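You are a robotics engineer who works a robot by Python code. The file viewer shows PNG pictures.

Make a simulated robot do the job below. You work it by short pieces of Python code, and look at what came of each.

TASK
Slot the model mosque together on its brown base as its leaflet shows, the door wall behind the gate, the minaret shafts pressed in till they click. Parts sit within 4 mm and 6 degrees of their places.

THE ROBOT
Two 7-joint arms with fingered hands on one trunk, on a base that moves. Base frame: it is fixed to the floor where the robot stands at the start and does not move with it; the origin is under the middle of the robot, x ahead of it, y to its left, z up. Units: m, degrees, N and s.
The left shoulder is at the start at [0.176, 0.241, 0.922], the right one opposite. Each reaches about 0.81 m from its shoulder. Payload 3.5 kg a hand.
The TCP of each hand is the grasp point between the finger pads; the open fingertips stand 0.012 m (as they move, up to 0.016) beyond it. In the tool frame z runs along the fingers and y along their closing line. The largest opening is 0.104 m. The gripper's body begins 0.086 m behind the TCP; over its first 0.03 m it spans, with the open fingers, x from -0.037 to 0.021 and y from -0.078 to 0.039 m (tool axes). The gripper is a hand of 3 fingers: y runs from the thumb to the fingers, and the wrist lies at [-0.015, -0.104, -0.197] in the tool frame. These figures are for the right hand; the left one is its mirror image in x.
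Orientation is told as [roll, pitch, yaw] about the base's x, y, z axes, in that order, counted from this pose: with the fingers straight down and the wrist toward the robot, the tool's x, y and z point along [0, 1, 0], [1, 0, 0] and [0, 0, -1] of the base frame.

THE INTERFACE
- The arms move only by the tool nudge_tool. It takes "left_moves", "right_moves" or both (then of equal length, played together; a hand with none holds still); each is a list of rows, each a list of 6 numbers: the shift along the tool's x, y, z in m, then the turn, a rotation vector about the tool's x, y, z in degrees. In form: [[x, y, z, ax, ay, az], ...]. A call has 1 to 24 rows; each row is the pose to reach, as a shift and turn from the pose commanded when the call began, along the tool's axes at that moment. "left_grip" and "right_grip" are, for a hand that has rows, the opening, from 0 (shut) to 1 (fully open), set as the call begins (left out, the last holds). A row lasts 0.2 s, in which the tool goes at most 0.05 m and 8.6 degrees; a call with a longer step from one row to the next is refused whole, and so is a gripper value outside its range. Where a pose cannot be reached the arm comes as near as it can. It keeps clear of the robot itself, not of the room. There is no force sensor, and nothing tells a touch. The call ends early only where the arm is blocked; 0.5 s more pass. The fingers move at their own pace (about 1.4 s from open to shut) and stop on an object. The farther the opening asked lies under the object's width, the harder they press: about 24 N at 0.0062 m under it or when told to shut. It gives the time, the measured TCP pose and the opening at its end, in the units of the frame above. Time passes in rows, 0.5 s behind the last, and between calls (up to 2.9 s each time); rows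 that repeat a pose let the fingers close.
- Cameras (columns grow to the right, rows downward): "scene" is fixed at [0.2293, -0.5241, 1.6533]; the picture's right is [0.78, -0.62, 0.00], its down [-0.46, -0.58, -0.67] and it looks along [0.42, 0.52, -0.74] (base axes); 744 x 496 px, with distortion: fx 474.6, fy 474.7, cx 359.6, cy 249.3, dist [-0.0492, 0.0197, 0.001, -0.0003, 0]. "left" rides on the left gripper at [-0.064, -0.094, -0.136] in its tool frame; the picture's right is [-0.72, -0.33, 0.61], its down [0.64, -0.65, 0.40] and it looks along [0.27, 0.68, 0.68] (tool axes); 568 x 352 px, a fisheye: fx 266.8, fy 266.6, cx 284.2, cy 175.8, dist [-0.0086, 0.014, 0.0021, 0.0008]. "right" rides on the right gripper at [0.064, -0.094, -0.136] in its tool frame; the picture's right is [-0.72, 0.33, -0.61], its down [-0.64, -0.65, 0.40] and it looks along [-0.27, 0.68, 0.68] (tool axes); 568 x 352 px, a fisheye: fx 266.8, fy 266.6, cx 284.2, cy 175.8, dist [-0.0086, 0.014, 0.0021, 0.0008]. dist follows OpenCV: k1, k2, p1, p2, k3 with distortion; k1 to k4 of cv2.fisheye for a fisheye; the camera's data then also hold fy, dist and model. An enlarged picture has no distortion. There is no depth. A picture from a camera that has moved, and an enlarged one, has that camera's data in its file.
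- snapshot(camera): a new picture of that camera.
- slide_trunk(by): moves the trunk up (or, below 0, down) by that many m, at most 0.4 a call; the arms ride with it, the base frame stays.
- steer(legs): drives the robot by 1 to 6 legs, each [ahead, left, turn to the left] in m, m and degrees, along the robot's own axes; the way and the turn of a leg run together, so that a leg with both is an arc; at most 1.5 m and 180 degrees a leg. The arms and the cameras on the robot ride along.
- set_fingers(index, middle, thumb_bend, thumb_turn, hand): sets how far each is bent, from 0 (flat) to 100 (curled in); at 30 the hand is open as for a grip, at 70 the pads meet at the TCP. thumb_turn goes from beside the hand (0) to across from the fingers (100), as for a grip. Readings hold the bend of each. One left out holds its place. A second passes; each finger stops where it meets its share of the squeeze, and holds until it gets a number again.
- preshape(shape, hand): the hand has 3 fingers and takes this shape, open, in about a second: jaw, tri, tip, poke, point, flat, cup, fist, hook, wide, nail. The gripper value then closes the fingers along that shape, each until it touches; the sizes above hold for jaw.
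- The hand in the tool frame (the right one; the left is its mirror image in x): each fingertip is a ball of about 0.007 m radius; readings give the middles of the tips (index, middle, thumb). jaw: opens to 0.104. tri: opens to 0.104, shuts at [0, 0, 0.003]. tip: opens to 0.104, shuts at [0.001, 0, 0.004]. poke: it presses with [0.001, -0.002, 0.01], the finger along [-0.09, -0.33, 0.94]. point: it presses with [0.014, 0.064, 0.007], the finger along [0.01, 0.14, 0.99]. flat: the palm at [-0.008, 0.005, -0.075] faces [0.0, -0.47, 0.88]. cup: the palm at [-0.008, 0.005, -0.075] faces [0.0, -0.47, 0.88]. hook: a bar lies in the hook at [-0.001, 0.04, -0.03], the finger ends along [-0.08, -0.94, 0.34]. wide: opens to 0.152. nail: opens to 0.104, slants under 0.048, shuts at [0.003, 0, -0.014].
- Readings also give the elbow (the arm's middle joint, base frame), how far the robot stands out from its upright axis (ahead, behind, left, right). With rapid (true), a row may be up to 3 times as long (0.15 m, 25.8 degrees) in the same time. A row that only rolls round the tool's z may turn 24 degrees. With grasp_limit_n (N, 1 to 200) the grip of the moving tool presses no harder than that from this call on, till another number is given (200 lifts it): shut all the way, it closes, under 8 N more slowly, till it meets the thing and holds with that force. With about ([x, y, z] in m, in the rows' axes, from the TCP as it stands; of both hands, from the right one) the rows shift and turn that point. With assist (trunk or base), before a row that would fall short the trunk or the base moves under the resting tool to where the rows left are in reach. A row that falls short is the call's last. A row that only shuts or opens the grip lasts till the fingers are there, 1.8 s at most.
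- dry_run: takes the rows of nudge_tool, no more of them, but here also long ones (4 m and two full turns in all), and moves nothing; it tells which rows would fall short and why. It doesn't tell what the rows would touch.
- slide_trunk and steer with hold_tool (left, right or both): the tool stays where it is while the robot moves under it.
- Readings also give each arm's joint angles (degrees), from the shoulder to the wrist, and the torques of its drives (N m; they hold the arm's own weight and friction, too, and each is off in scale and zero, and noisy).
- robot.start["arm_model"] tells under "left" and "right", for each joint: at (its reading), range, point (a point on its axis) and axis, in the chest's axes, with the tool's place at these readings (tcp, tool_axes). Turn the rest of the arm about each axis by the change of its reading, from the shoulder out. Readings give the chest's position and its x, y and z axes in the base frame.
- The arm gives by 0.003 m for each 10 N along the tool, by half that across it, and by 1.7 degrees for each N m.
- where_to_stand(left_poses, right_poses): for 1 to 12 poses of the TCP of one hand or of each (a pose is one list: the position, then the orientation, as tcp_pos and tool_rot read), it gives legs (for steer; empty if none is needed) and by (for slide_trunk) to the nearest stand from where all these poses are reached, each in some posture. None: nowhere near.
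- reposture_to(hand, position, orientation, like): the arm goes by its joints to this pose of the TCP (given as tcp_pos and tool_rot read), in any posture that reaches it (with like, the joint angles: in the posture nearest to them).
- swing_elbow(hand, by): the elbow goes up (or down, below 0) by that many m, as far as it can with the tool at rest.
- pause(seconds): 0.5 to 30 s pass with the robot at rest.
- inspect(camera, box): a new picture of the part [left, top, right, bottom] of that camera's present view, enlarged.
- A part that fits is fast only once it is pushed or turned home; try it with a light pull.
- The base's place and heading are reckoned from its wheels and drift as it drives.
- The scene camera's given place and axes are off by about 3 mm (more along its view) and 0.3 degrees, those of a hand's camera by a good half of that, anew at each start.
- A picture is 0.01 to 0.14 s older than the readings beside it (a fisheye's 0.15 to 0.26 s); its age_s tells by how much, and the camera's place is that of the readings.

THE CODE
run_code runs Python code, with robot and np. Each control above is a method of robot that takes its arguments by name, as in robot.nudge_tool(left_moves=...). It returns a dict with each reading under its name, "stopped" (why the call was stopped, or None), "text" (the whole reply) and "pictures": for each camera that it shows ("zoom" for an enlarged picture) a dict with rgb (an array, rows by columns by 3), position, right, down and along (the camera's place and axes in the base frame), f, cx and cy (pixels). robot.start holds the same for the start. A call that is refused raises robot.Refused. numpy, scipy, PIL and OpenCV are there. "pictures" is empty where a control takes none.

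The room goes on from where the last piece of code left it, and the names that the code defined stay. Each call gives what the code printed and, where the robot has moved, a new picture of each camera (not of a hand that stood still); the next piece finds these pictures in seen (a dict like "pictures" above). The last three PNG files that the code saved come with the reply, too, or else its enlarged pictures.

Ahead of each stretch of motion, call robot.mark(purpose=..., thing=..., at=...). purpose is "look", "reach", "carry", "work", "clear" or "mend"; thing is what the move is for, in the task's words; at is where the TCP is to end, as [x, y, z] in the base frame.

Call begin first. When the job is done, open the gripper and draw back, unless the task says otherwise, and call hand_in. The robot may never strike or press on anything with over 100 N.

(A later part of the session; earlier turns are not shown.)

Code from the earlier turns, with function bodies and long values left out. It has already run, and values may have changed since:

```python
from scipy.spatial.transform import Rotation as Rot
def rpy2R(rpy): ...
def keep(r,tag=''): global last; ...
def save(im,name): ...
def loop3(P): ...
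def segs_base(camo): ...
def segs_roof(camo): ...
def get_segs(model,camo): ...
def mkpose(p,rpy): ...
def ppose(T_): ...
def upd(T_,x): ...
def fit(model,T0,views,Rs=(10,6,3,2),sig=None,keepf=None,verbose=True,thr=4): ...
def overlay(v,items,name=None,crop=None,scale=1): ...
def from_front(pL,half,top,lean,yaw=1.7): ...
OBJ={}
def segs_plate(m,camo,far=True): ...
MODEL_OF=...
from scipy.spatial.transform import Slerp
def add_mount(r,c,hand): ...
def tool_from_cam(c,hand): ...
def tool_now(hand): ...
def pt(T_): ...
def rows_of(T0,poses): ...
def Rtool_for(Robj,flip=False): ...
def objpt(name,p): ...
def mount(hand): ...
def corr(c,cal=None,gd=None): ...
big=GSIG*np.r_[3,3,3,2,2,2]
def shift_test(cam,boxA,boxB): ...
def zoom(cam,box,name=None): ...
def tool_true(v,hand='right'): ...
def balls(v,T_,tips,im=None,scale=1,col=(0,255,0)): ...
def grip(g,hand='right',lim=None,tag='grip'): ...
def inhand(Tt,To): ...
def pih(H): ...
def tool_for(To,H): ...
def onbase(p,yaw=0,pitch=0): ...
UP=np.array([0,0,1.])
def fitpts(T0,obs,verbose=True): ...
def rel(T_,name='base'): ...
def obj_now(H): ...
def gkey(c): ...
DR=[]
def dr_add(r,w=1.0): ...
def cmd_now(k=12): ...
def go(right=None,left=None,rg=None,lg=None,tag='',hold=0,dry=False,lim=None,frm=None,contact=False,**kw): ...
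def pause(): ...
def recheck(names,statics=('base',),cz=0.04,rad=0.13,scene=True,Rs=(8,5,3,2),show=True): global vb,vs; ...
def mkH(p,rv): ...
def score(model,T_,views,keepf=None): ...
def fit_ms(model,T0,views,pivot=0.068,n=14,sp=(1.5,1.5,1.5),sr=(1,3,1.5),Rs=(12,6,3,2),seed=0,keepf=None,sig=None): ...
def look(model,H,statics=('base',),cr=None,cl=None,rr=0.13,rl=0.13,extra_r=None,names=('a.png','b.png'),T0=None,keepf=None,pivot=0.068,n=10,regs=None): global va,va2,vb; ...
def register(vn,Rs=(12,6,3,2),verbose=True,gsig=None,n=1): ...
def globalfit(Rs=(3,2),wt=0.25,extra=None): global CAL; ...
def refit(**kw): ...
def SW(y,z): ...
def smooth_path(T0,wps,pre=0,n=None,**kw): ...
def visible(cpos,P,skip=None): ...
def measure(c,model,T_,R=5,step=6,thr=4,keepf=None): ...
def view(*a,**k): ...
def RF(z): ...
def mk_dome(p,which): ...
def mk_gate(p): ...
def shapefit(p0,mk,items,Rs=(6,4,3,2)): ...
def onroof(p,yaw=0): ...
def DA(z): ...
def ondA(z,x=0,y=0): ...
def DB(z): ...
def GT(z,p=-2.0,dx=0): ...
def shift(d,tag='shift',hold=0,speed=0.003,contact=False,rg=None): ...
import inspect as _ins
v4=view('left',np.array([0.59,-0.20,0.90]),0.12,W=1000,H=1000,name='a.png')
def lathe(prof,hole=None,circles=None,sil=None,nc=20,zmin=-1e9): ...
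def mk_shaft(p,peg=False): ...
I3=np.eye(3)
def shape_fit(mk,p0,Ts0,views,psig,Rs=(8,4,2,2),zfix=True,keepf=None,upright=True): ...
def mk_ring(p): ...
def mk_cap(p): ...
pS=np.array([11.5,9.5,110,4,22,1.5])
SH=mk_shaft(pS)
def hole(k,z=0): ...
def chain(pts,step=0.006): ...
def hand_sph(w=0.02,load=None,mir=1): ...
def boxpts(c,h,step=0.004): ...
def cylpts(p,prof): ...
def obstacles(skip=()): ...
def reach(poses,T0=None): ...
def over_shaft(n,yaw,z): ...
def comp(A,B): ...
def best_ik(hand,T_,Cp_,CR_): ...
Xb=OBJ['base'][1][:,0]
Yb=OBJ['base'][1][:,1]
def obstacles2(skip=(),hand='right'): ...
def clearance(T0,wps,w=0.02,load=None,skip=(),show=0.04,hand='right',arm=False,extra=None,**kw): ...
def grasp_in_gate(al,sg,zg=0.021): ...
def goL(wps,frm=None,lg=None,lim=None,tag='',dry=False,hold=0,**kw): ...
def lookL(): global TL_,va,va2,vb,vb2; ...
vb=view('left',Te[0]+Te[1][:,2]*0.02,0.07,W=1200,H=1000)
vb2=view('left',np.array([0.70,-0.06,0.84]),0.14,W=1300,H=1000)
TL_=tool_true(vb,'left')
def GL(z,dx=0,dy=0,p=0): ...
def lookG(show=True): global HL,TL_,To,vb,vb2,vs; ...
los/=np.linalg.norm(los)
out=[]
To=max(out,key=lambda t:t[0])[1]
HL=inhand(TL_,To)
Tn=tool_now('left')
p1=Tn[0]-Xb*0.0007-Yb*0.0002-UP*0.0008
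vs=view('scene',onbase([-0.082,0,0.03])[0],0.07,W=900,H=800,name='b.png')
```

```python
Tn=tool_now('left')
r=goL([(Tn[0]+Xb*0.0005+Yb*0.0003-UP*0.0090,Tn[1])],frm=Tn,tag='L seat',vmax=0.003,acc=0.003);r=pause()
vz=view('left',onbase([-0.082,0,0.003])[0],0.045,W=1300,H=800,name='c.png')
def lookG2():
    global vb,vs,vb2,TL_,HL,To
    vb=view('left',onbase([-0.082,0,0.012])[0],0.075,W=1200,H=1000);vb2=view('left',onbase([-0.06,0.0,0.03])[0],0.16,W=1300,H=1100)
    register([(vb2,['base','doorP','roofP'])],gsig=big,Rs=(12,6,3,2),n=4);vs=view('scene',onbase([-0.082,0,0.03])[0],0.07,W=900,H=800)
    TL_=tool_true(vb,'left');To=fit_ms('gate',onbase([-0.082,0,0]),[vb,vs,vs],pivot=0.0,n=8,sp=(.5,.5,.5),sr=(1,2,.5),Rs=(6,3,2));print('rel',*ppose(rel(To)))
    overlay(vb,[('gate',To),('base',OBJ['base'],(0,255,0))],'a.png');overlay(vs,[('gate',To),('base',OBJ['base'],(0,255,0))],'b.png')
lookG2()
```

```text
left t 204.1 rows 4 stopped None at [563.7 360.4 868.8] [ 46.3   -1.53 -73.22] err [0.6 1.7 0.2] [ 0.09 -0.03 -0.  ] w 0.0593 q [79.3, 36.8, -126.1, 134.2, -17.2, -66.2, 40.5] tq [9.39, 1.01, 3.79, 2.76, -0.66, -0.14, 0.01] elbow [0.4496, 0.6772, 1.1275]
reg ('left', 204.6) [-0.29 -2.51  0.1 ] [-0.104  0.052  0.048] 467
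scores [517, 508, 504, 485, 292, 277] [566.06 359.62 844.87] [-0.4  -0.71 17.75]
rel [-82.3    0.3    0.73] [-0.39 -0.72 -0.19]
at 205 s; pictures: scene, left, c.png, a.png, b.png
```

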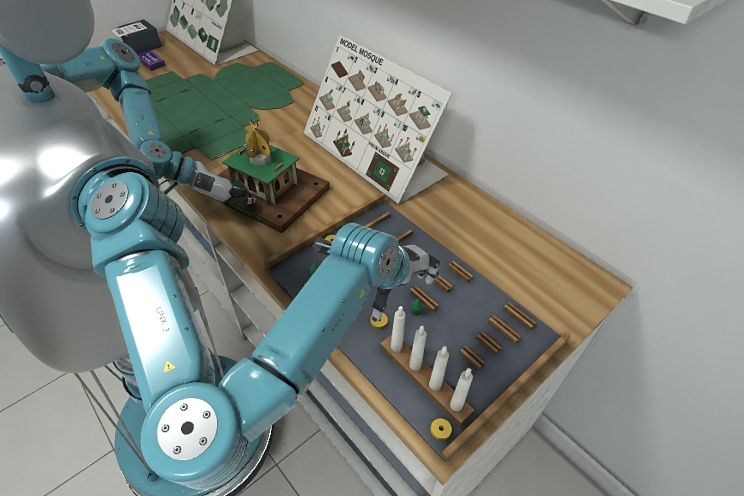

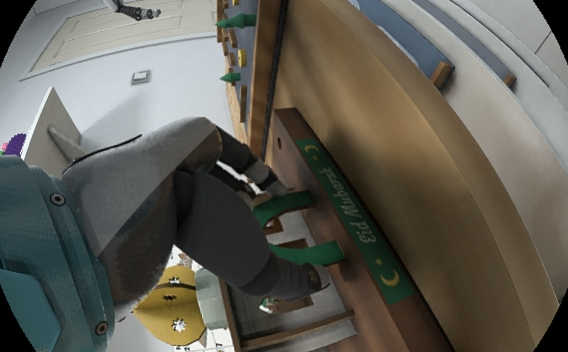

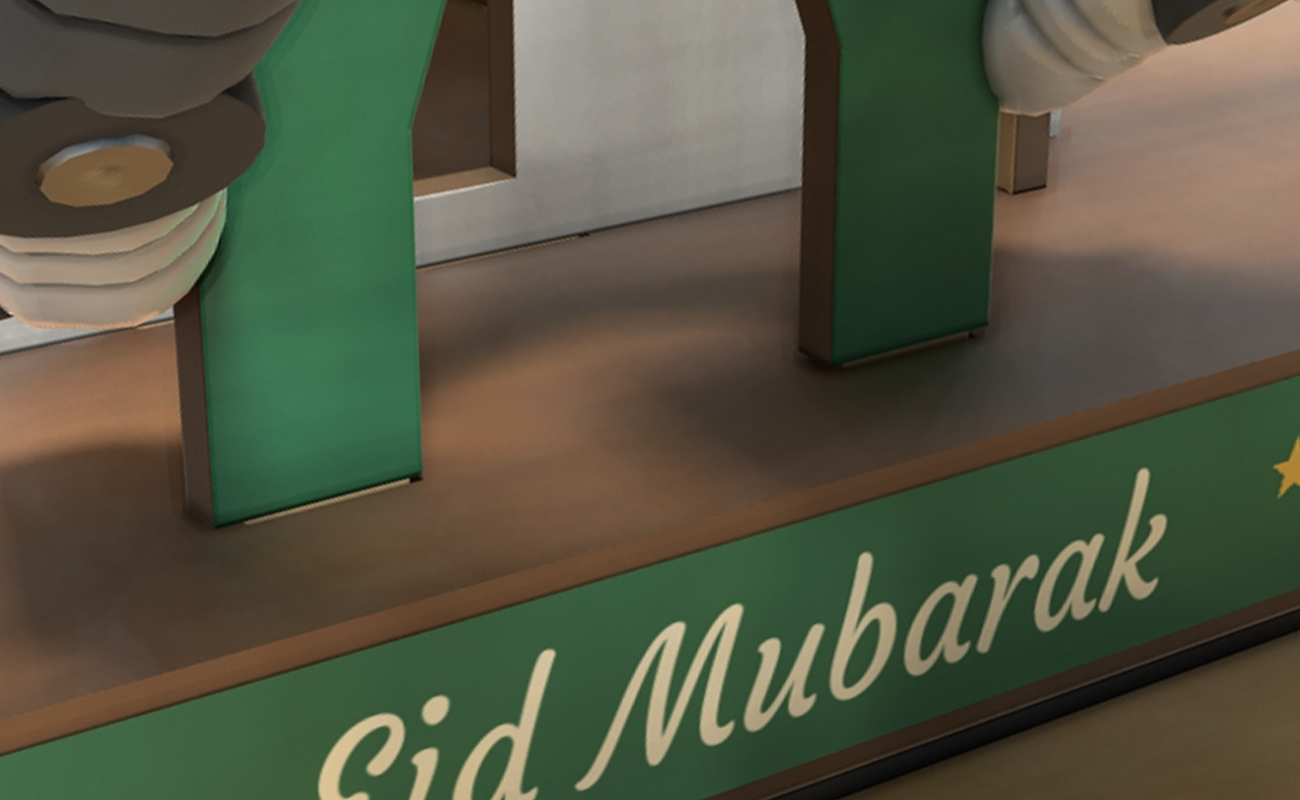

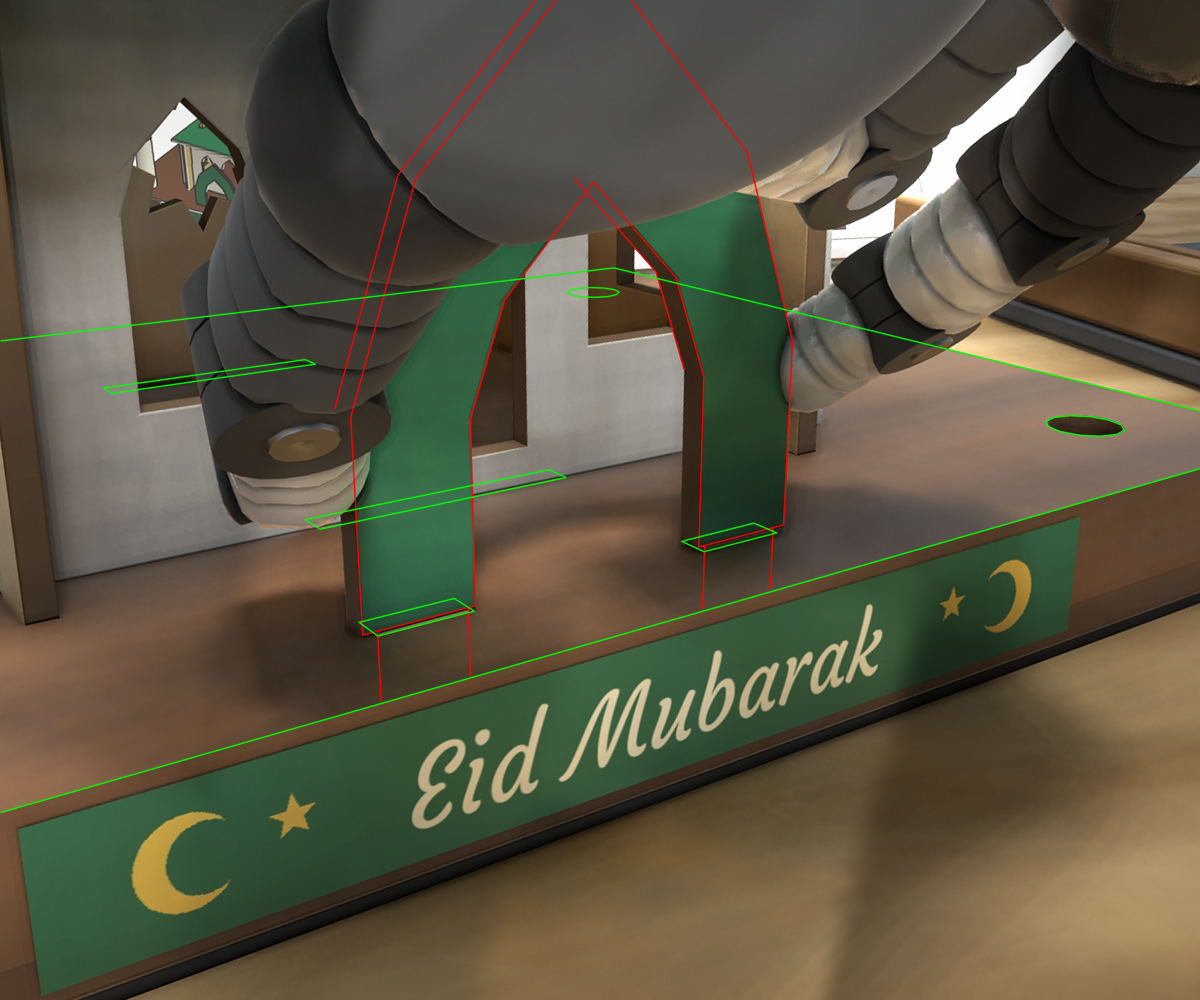

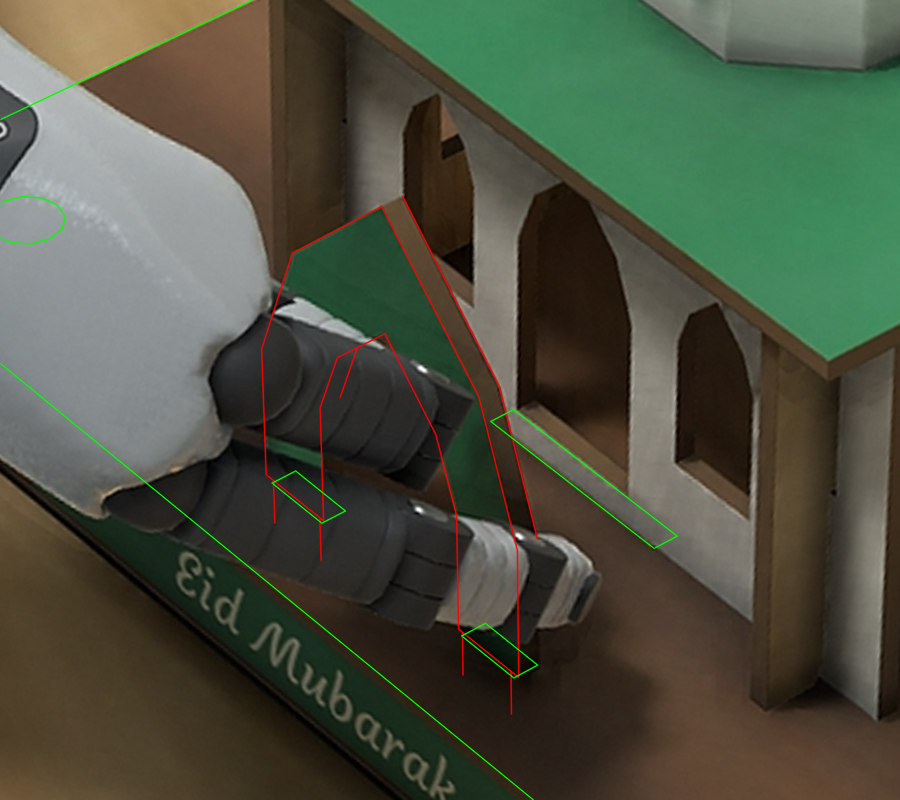

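```python
OBJ['gateP']=onbase([-0.082,0,0]);MODEL_OF['gateP']='gate';del OBJ['gateF']
PARK=(np.array([0.609,0.641,0.963]),rpy2R([0,-27,-53]))
Tn=tool_now('left');sl=Slerp([0,1],Rot.from_matrix([Tn[1],PARK[1]]))
wpL=[(Tn[0]-Xb*0.024+UP*0.002,Tn[1],0.012),(np.array([0.525,0.43,0.875]),sl(0.12).as_matrix(),0.035),(np.array([0.535,0.56,0.91]),sl(0.6).as_matrix()),PARK]
KL=dict(vmax=0.045,blend=0.012,acc=0.014)
clearance(Tn,wpL,w=0.08,hand='left',arm=True,show=0.03,**KL);goL(wpL,frm=Tn,dry=True,**KL)
robot.mark(purpose='clear',thing='gate',at=[float(x) for x in PARK[0]])
r=keep(robot.set_fingers(index=39,thumb_bend=37,hand='left'),'L release');print(r['left_fingertips'],r['left_bend'])
lookG2()
```

```text
clear: {'house': (0, 34, [11, 47, 4]), 'gate': (-4, 27, [11, 47, 4]), 'base': (11, 0, [-6, 47, 4])} rows 13
rows 13 every row is in reach
left fingertips at the last pose, as now bent (base frame): [[0.632, 0.613, 0.976], [0.602, 0.668, 1.015], [0.592, 0.666, 0.943]]
[[-0.0053, 0.0455, 0.004], [0.0091, -0.0026, -0.0589], [0.0029, -0.0518, 0.0038]] [40.0, 100.0, 37.0, 100.0]
reg ('left', 205.6) [-0.33 -2.53  0.13] [-0.108  0.05   0.039] 452
scores [553, 553, 553, 550, 502, 403] [566.27 359.76 844.56] [ 0.05 -0.2  17.65]
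rel [-82.06   0.37   0.42] [ 0.06 -0.21 -0.29]
at 206 s; pictures: scene, left, a.png, b.png
```

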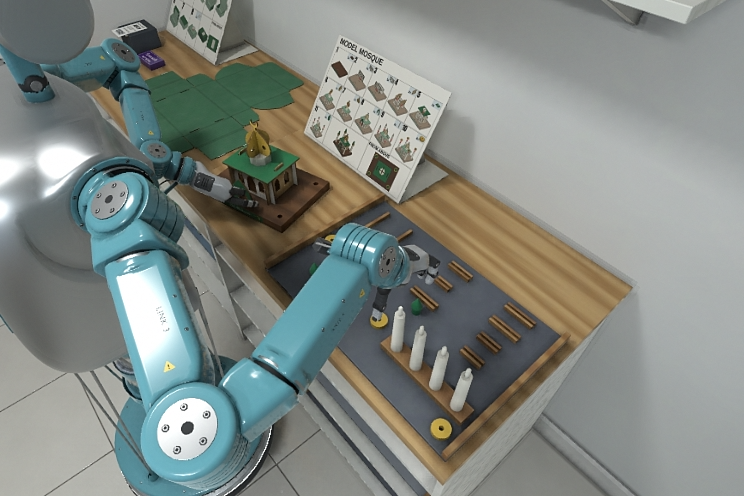

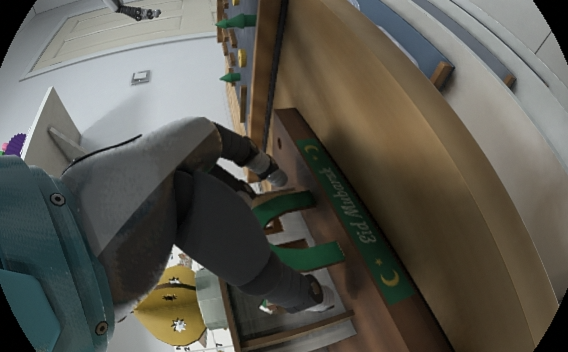

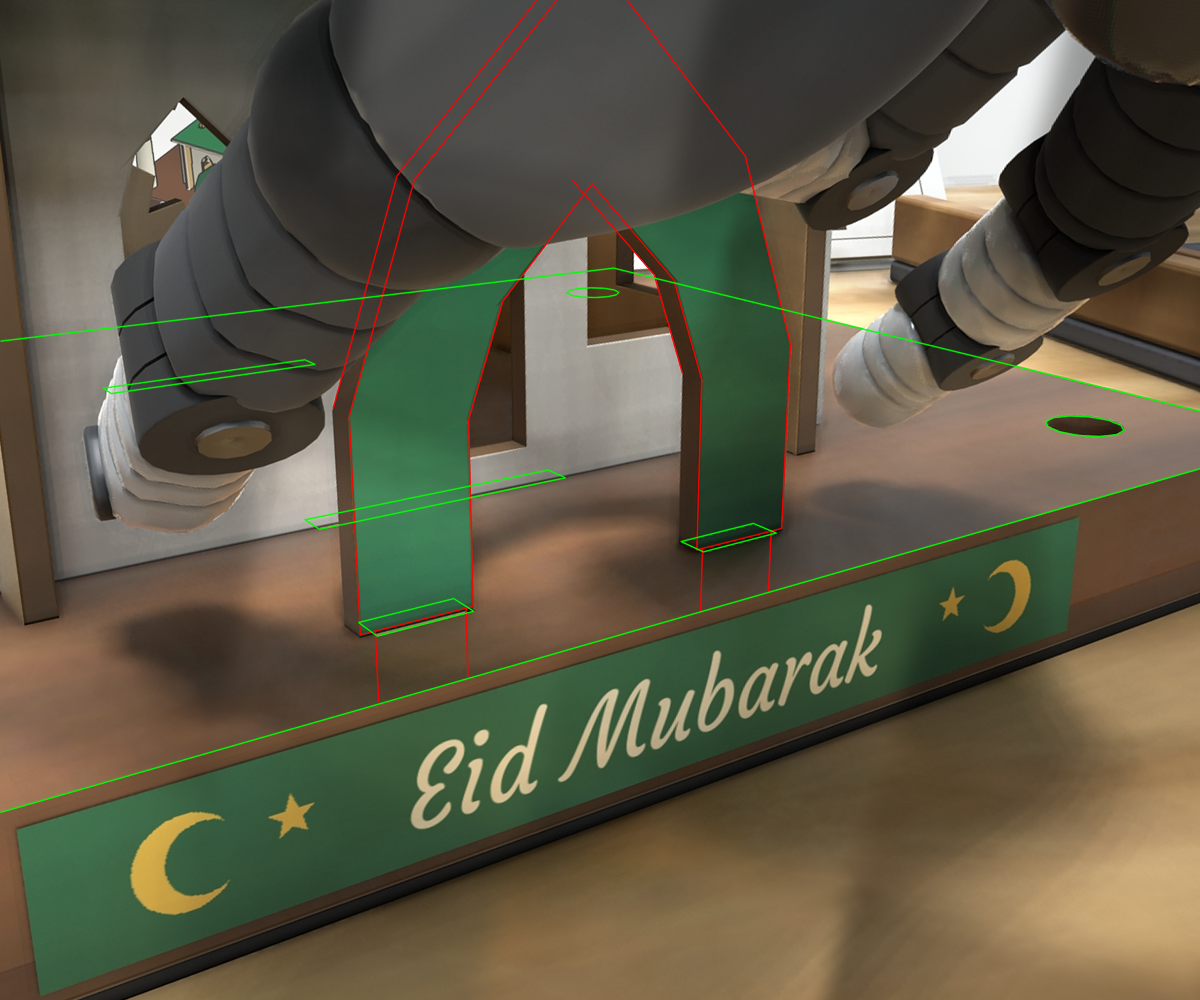

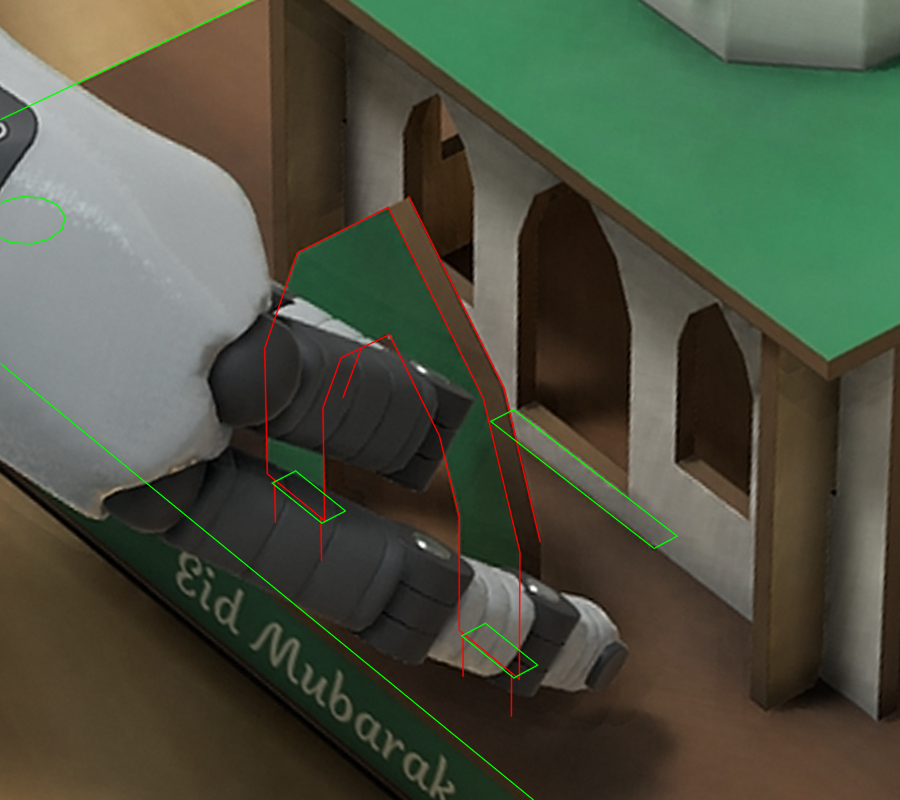

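```python
Tn=tool_now('left');sl=Slerp([0,1],Rot.from_matrix([Tn[1],PARK[1]]))
def bp(x,y,z): return onbase([x/1000,y/1000,z/1000])[0]
wpL=[(Tn[0]-Xb*0.034+UP*0.001,Tn[1],0.014),(bp(-128,85,26),sl(0.03).as_matrix(),0.04),(bp(-90,195,60),sl(0.5).as_matrix()),PARK]
clearance(Tn,wpL,w=0.084,hand='left',arm=True,show=0.03,**KL)
r=goL(wpL,frm=Tn,dry=True,**KL)
save(v4['rgb'][:20,:20],'a.png')
```

```text
clear: {'house': (7, 0, [11, 49, 4]), 'gate': (7, 4, [11, 49, 4]), 'base': (11, 1, [-6, 49, 4])} rows 14
rows 14 left hand would fall short: row 6, 7 (row 6: joint 4 at its end (1 is at the shoulder); short by 0.021 m and 2.0 degrees; another posture of the arm reaches the last pose; with assist the robot looks for a place from which the rows are in reach)
left fingertips at the last pose, as now bent (base frame): [[0.634, 0.602, 0.981], [0.602, 0.668, 1.015], [0.588, 0.677, 0.937]]
at 206 s; pictures: scene, a.png
```

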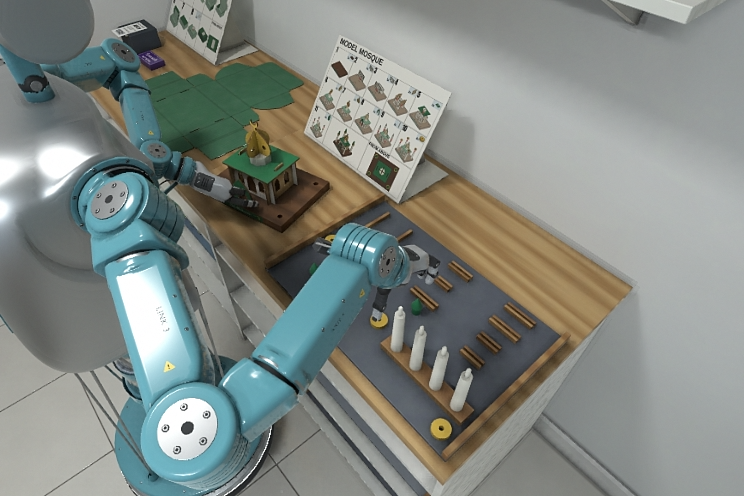

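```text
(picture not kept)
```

```python
for wp2,wp3 in [((-120,85,30,[42,-14,-76]),(-85,195,62,[24,-27,-64])),((-120,85,32,[42,-20,-78]),(-80,195,62,[24,-30,-64]))]:
    wpL=[(Tn[0]-Xb*0.030+UP*0.001,Tn[1],0.014),(bp(*wp2[:3]),rpy2R(wp2[3]),0.04),(bp(*wp3[:3]),rpy2R(wp3[3])),PARK]
    clearance(Tn,wpL,w=0.084,hand='left',arm=True,show=0.03,**KL)
    pth=smooth_path(Tn,wpL,**KL);S=hand_sph(0.084,mir=-1);print('lowest',min(((P+S[:,:3]@R_.T)[:,2]-S[:,3]).min() for P,R_ in pth))
    d=robot.dry_run(left_moves=rows_of(Tn,pth))['text'];print(d[:150])
    if d.startswith('every'): break
save(v4['rgb'][:20,:20],'a.png')
```

```text
clear: {'house': (7, 0, [11, 49, 4]), 'gate': (7, 2, [11, 49, 4]), 'base': (11, 1, [-6, 49, 4])} rows 13
lowest 0.8533834775038159
every row is in reach
left fingertips at the last pose, as now bent (base frame): [[0.634, 0.602, 0.981], [0.602, 0.668, 1.015], [0.588, 0.677, 0.937]
at 206 s; pictures: scene, a.png
```

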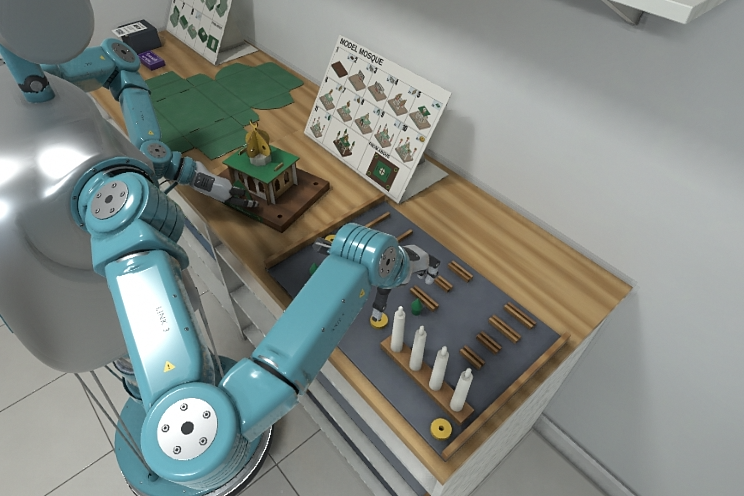

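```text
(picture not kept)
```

```python
PARK=(PARK[0]+Yb*0.008,PARK[1]);wpL[-1]=PARK
r=goL(wpL,frm=Tn,tag='L park',**KL);r=pause()
_src=_ins.getsource(obstacles).replace('hand_sph(0,mir=-1)','hand_sph(0.084,mir=-1)');exec(_src)
recheck(['gateP','roofP','domeAP','domeBP'])
va=view('right',np.array([0.59,-0.21,0.91]),0.11,W=1200,H=1100,up=tool_now('right')[1][:,1])
va2=view('right',np.array([0.66,-0.03,0.84]),0.17,W=1400,H=1200);register([(va2,['rg0','rg1','rg2','cp0','cp1','cp2','cp3'])],gsig=big,Rs=(8,4,2))
overlay(va,[(SH,OBJ['sh%d'%i]) for i in range(4)],'a.png');
```

```text
left t 211.2 rows 14 stopped None at [607.3 648.1 963.6] [ -0.28 -26.58 -53.19] err [ 0.7 -0.5  0.6] [ 0.18  0.46 -0.31] w 0.0835 q [16.2, 76.6, -19.8, 93.7, -40.5, 51.8, 100.0] tq [6.51, 10.79, 6.03, 1.33, 0.56, -0.2, 0.06] elbow [0.2357, 0.7851, 1.1407]
reg ('left', 211.7) [-0.35 -1.81 -0.05] [-0.086  0.019  0.087] 210
gateP [-81.97   0.51   0.25] [-0.19  0.   -0.3 ]
roofP [-0.19  0.3  79.94] [-0.02 -0.02 -0.58]
domeAP [ -0.68   0.58 102.02] [ 0.01 -0.14 89.77]
domeBP [ -0.67   0.33 101.84] [0.22 0.03 0.15]
reg ('right', 211.7) [ 0.03  0.21 -0.75] [-0.013 -0.064  0.075] 325
at 212 s; pictures: scene, left, b.png, a.png
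```

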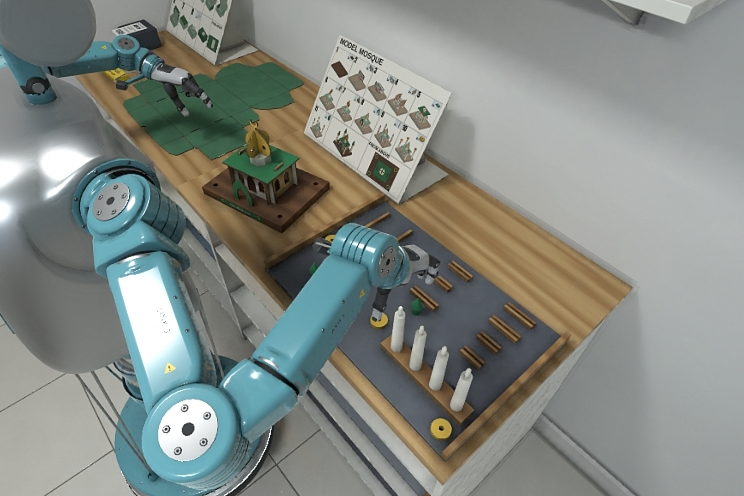

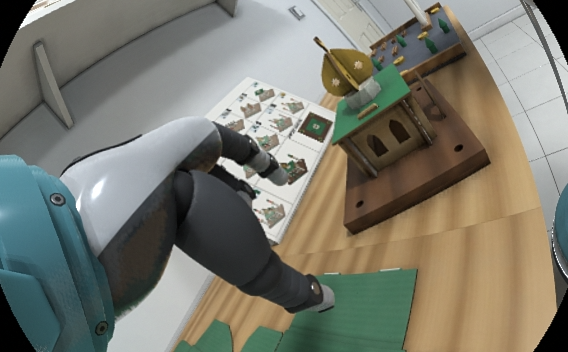

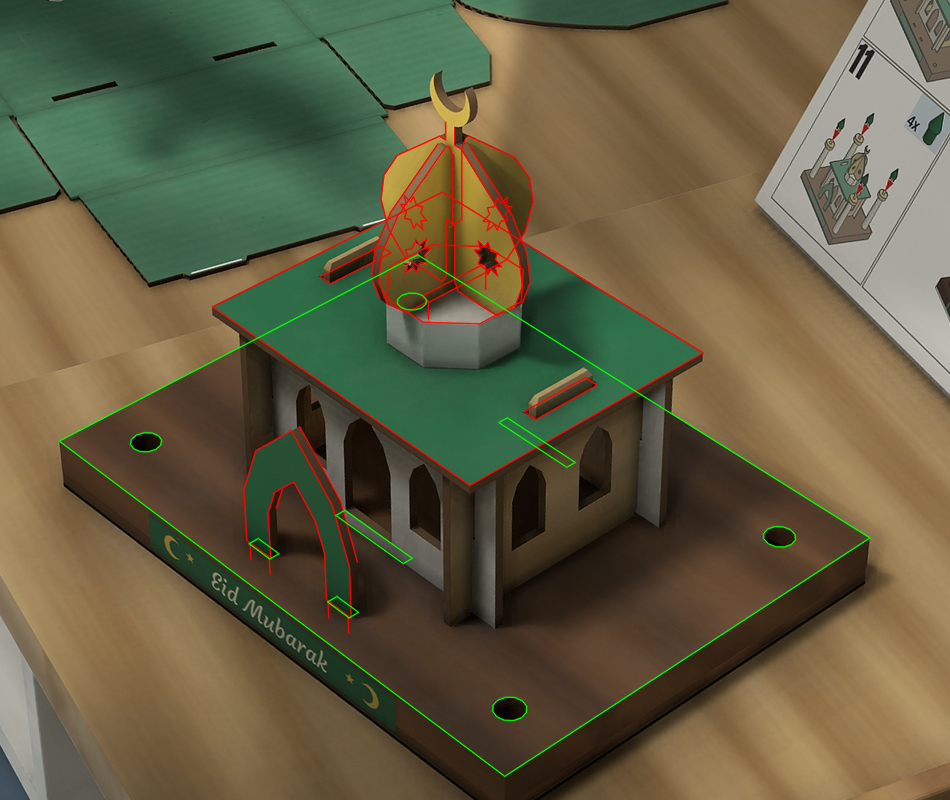

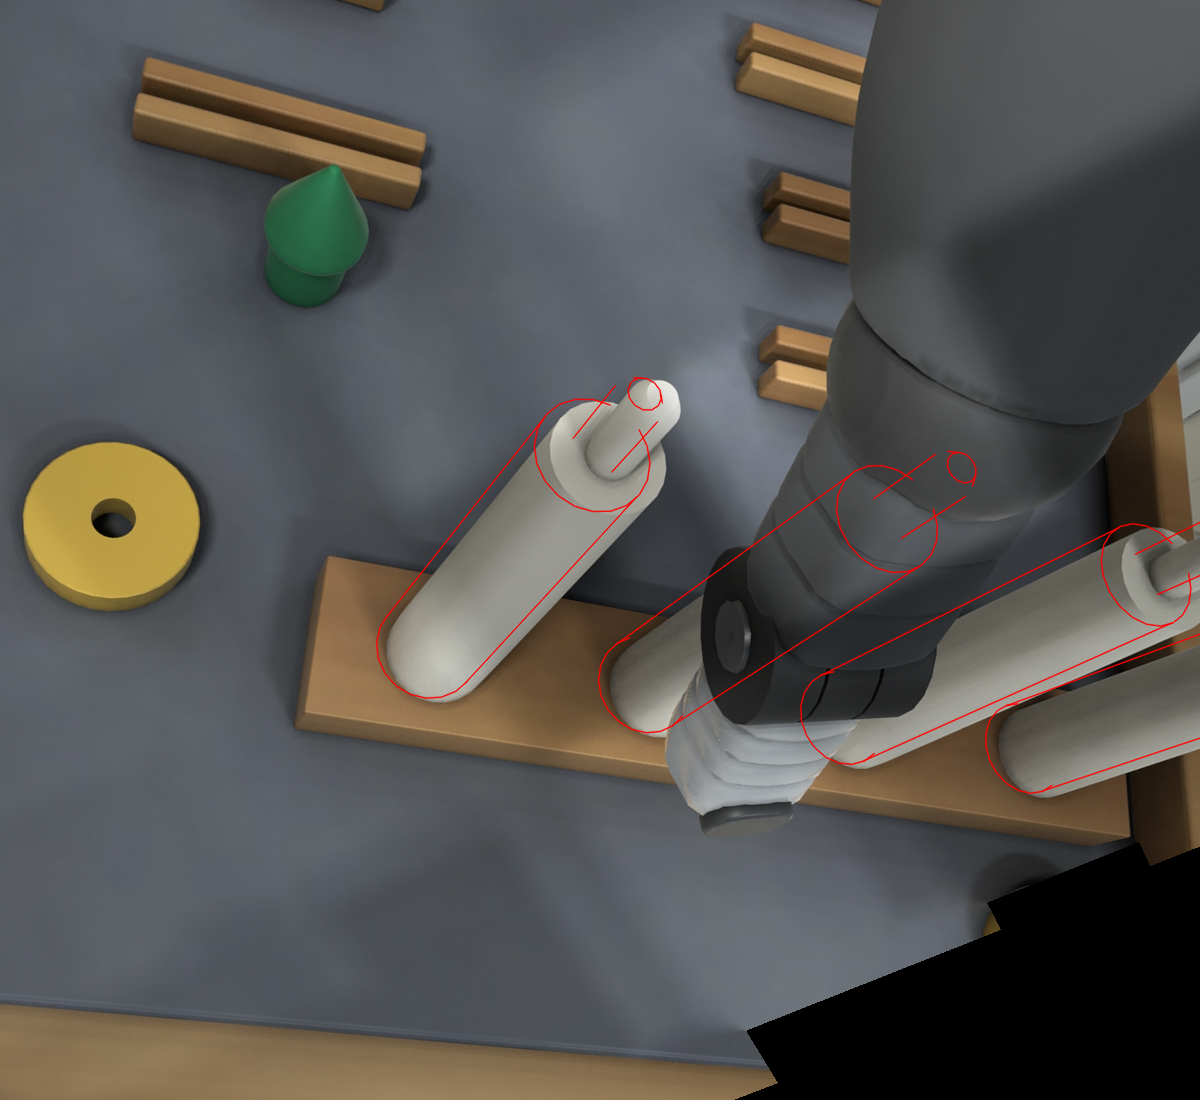

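```python
vs=view('scene',np.array([0.59,-0.275,0.90]),0.15,W=1200,H=1100);cs_=corr(vs)
T0s=[]
for i in range(4):
    p=OBJ['sh%d'%i][0];d=cs_['position']-p;T0s.append((p+d/d[2]*0.003,I3))
pS2,TS=shape_fit(mk_shaft,pS,T0s,[vs,va],[1,1,3,1,3,1],Rs=(10,6,3,2,2),zfix=False)
overlay(va,[(mk_shaft(pS2),t) for t in TS],'a.png');overlay(vs,[(mk_shaft(pS2),t) for t in TS],'b.png');
```

```text
p [ 11.53   9.51 109.67   3.97  21.97   1.55] n 717 med 0.17
[[ 587.1 -195.7  844.1]
 [ 588.2 -247.8  844.4]
 [ 589.4 -299.8  844.4]
 [ 590.6 -351.8  844.5]]
at 212 s; pictures: a.png, b.png
```

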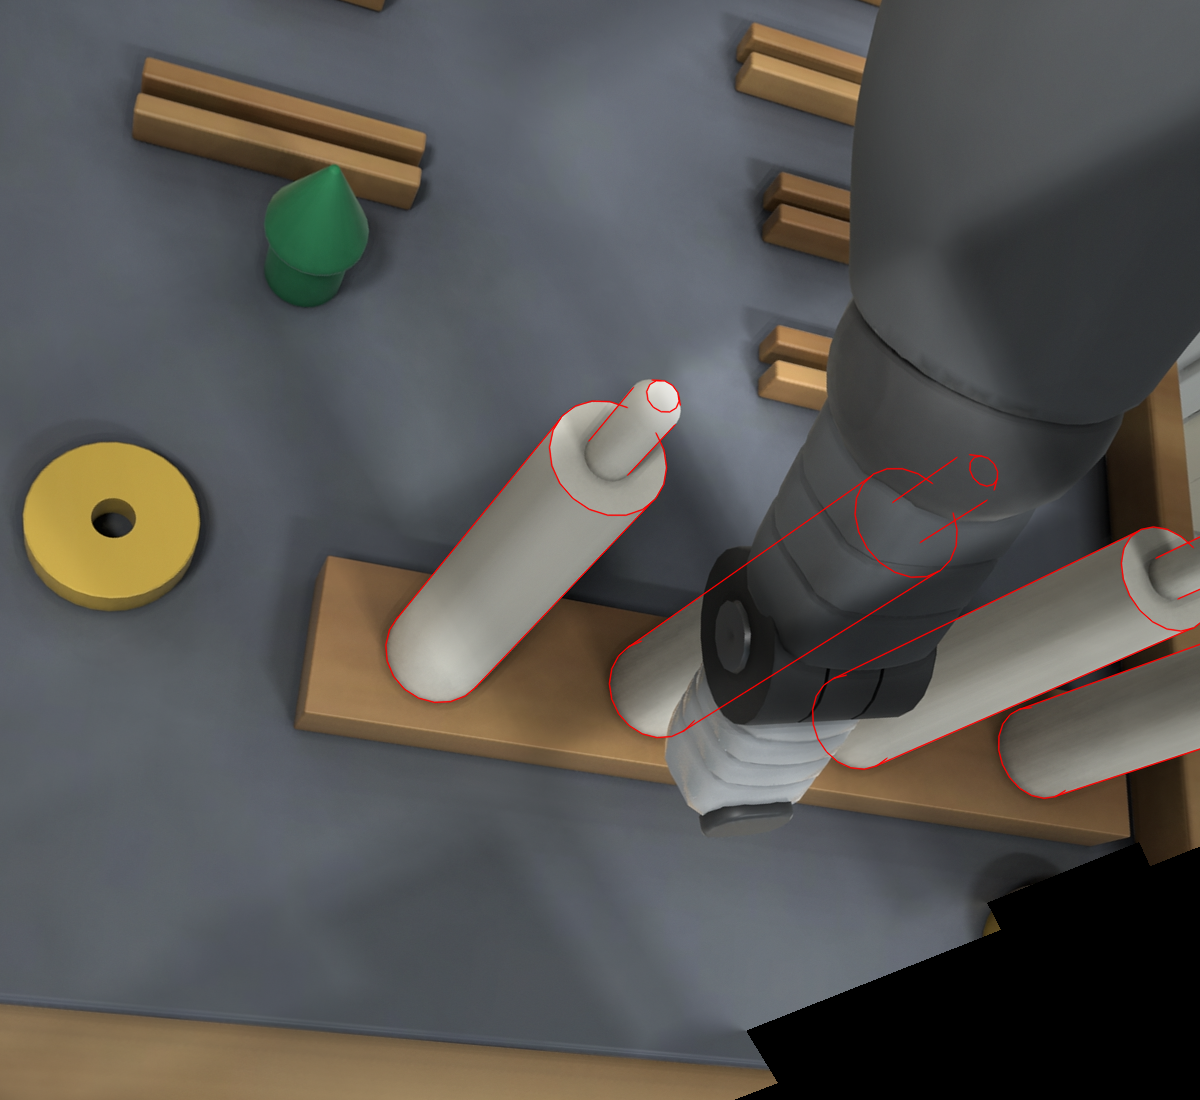

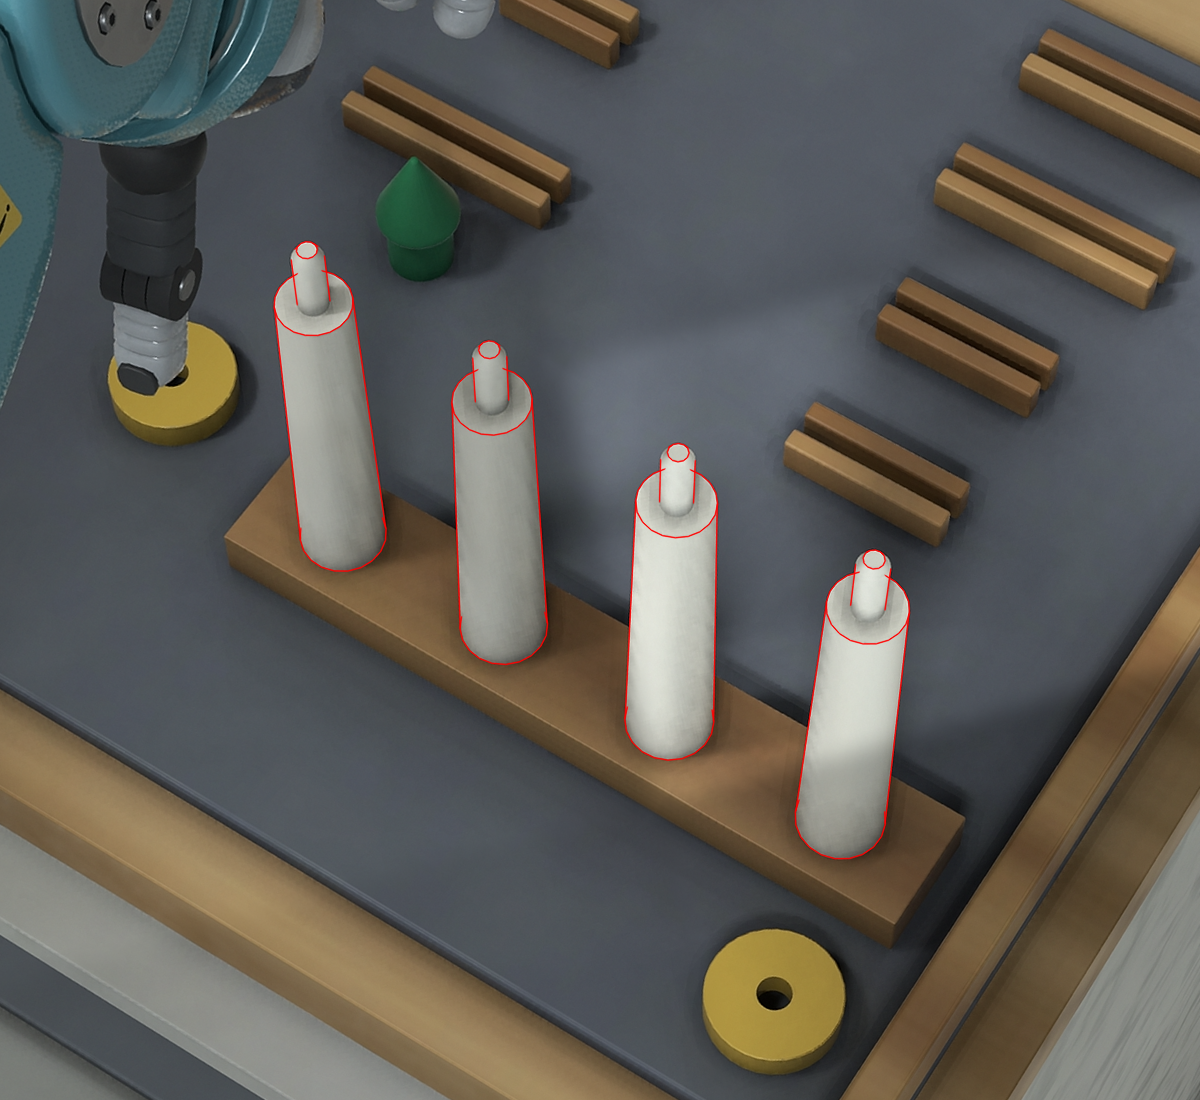

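```python
for i in range(4): OBJ['sh%d'%i]=(np.r_[TS[i][0][:2],0.8443],I3)
def over_shaft(n,yaw,z):
    R_=rpy2R([0,0,yaw]);return np.r_[OBJ[n][0][:2],z]-R_@np.array([-0.0025,0.0005,0]),R_
Tt=tool_true(va);gp=over_shaft('sh0',5,0.9398)
robot.mark(purpose='reach',thing='minaret shaft',at=[float(x) for x in gp[0]])
DR.clear();dr_add(last)
r=go(right=[((gp[0]+UP*0.035),gp[1]),gp],frm=Tt,rg=0.36,tag='down sh0',vmax=0.02,acc=0.008)
r=grip(0.0,lim=200,tag='grip sh0');dr_add(r,0.3)
r=pause();print(r['right_fingertips'],r['right_width'])
va=view('right',np.array([0.587,-0.197,0.91]),0.085,W=1200,H=1100,up=tool_now('right')[1][:,1])
va2=view('right',np.array([0.66,-0.03,0.84]),0.17,W=1400,H=1200);register([(va2,['rg0','rg1','rg2','cp0','cp1','cp2','cp3'])],gsig=big,Rs=(8,4,2))
vs=view('scene',np.array([0.587,-0.197,0.91]),0.09,W=900,H=1000)
Tt=tool_true(va);SIGL=(5,5,5,4,4,0.01)
To=fit(SH,OBJ['sh0'],[va,vs],Rs=(12,6,3,2),sig=SIGL);H=inhand(Tt,To);print('foot',H[0]*1000,'axis',H[1][:,2])
overlay(va,[(SH,To)],'a.png');overlay(vs,[(SH,To)],'b.png');
```

```text
right t 213.4 rows 6 at [ 585.3 -192.4  939.1] [-0.03  0.03  5.27] err [-0.9  1.2 -1.3] [-0.04 -0.04  0.34] w 0.0344 q [115.8, 117.4, -118.8, 126.4, 65.9, -50.0, 16.8] tq [1.04, -3.71, 5.36, 1.63, -0.06, 0.55, 0.16]
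t 214.9 w 0.0118 [69.0, 66.0, 65.0, 100.0] [[0.0055, 0.0089, 0.0039], [-0.0113, 0.013, 0.004], [0.0002, -0.014, 0.0035]] [0.5845, -0.1936, 0.9404] [-0.1, 0.0, 5.3]
[[0.0073, 0.008, 0.0032], [-0.0113, 0.013, 0.004], [-0.0006, -0.0137, 0.0032]] 0.0105
reg ('right', 215.4) [ 1.28 -0.87  0.29] [-0.065 -0.039 -0.026] 332
fit [ 586.51 -196.44  844.28] [-0.45  1.08 -0.  ] [(63, 39, 0.59), (81, 61, 0.37)]
foot [-2.903  -0.3288 95.2763] axis [ 0.0044  0.0197 -0.9998]
at 215 s; pictures: scene, right, a.png, b.png
```

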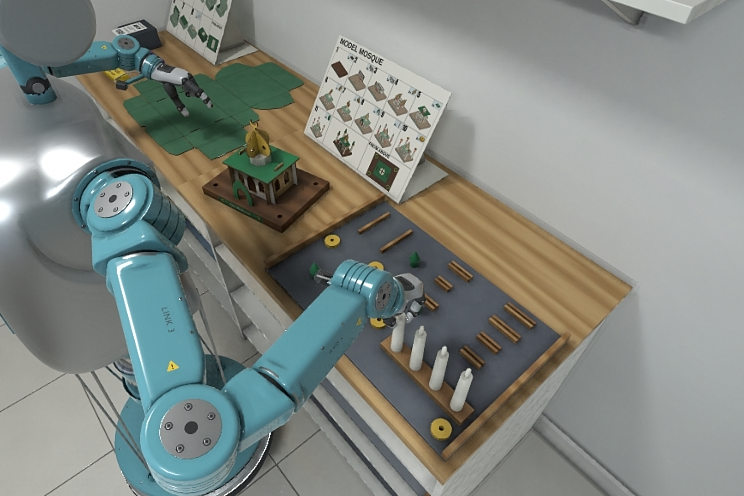

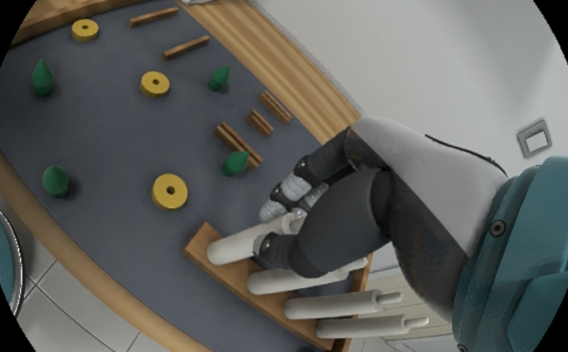

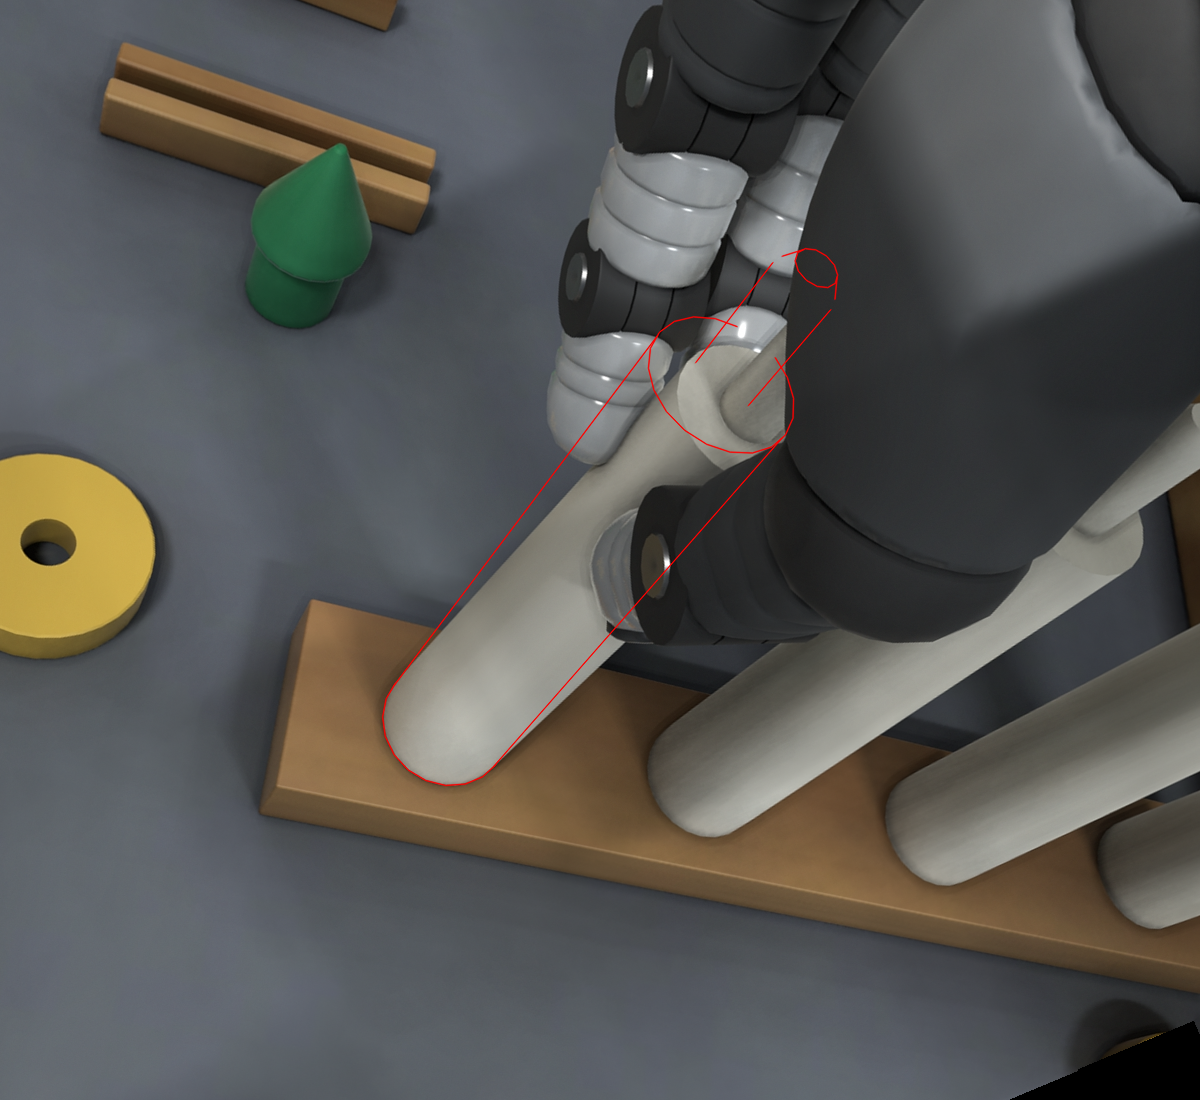

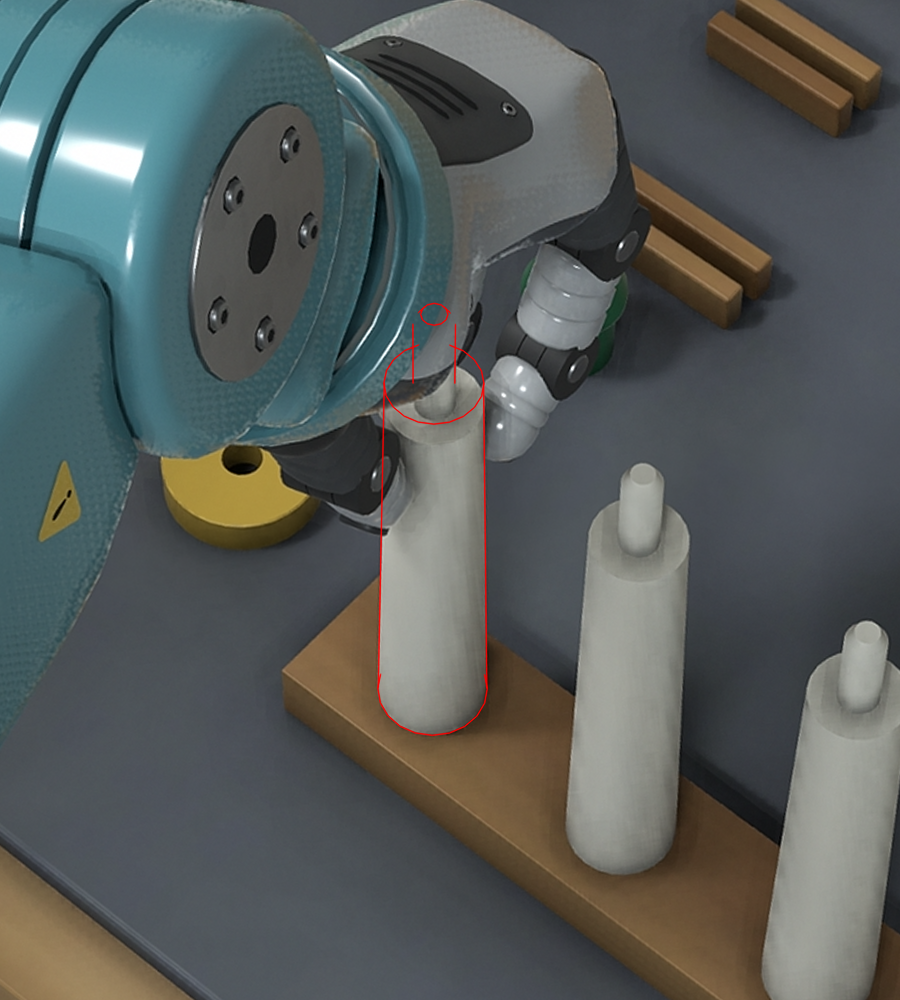

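```python
def fit_sh(T0,views,n=16,pivot=0.0,sp=(0.5,0.5,0.5),sr=(2.5,2.5,0),sig=(5,5,5,6,6,0.01),model=None,Rs=(10,5,3,2),keepf=None):
    return fit_ms(model or SH,T0,views,pivot=pivot,n=n,sp=sp,sr=sr,Rs=Rs,sig=sig,keepf=keepf)
To=fit_sh(OBJ['sh0'],[va,vs]);H=inhand(Tt,To)
def pH(H): 
    ax=H[1][:,2];return 'foot',np.round(H[0]*1000,1),'grip',np.round((H[0]+ax*(0.0035-H[0][2])/ax[2])*1000,1),'lean',np.round(np.degrees(ax[:2]),2)
print(*pH(H));print(pt(Tt))
overlay(va,[(SH,To)],'a.png');overlay(vs,[(SH,To)],'b.png');
```

```text
scores [188, 162, 130, 129, 109, 108] [ 586.47 -196.29  844.81] [ 1.42 -0.73 -0.01]
foot [-2.8 -0.4 94.8] grip [-5.1 -1.7  3.5] lean [-1.45 -0.84]
(array([ 586.5, -193.4,  939.6]), array([-0.1 , -0.01,  5.26]))
at 215 s; pictures: a.png, b.png
```

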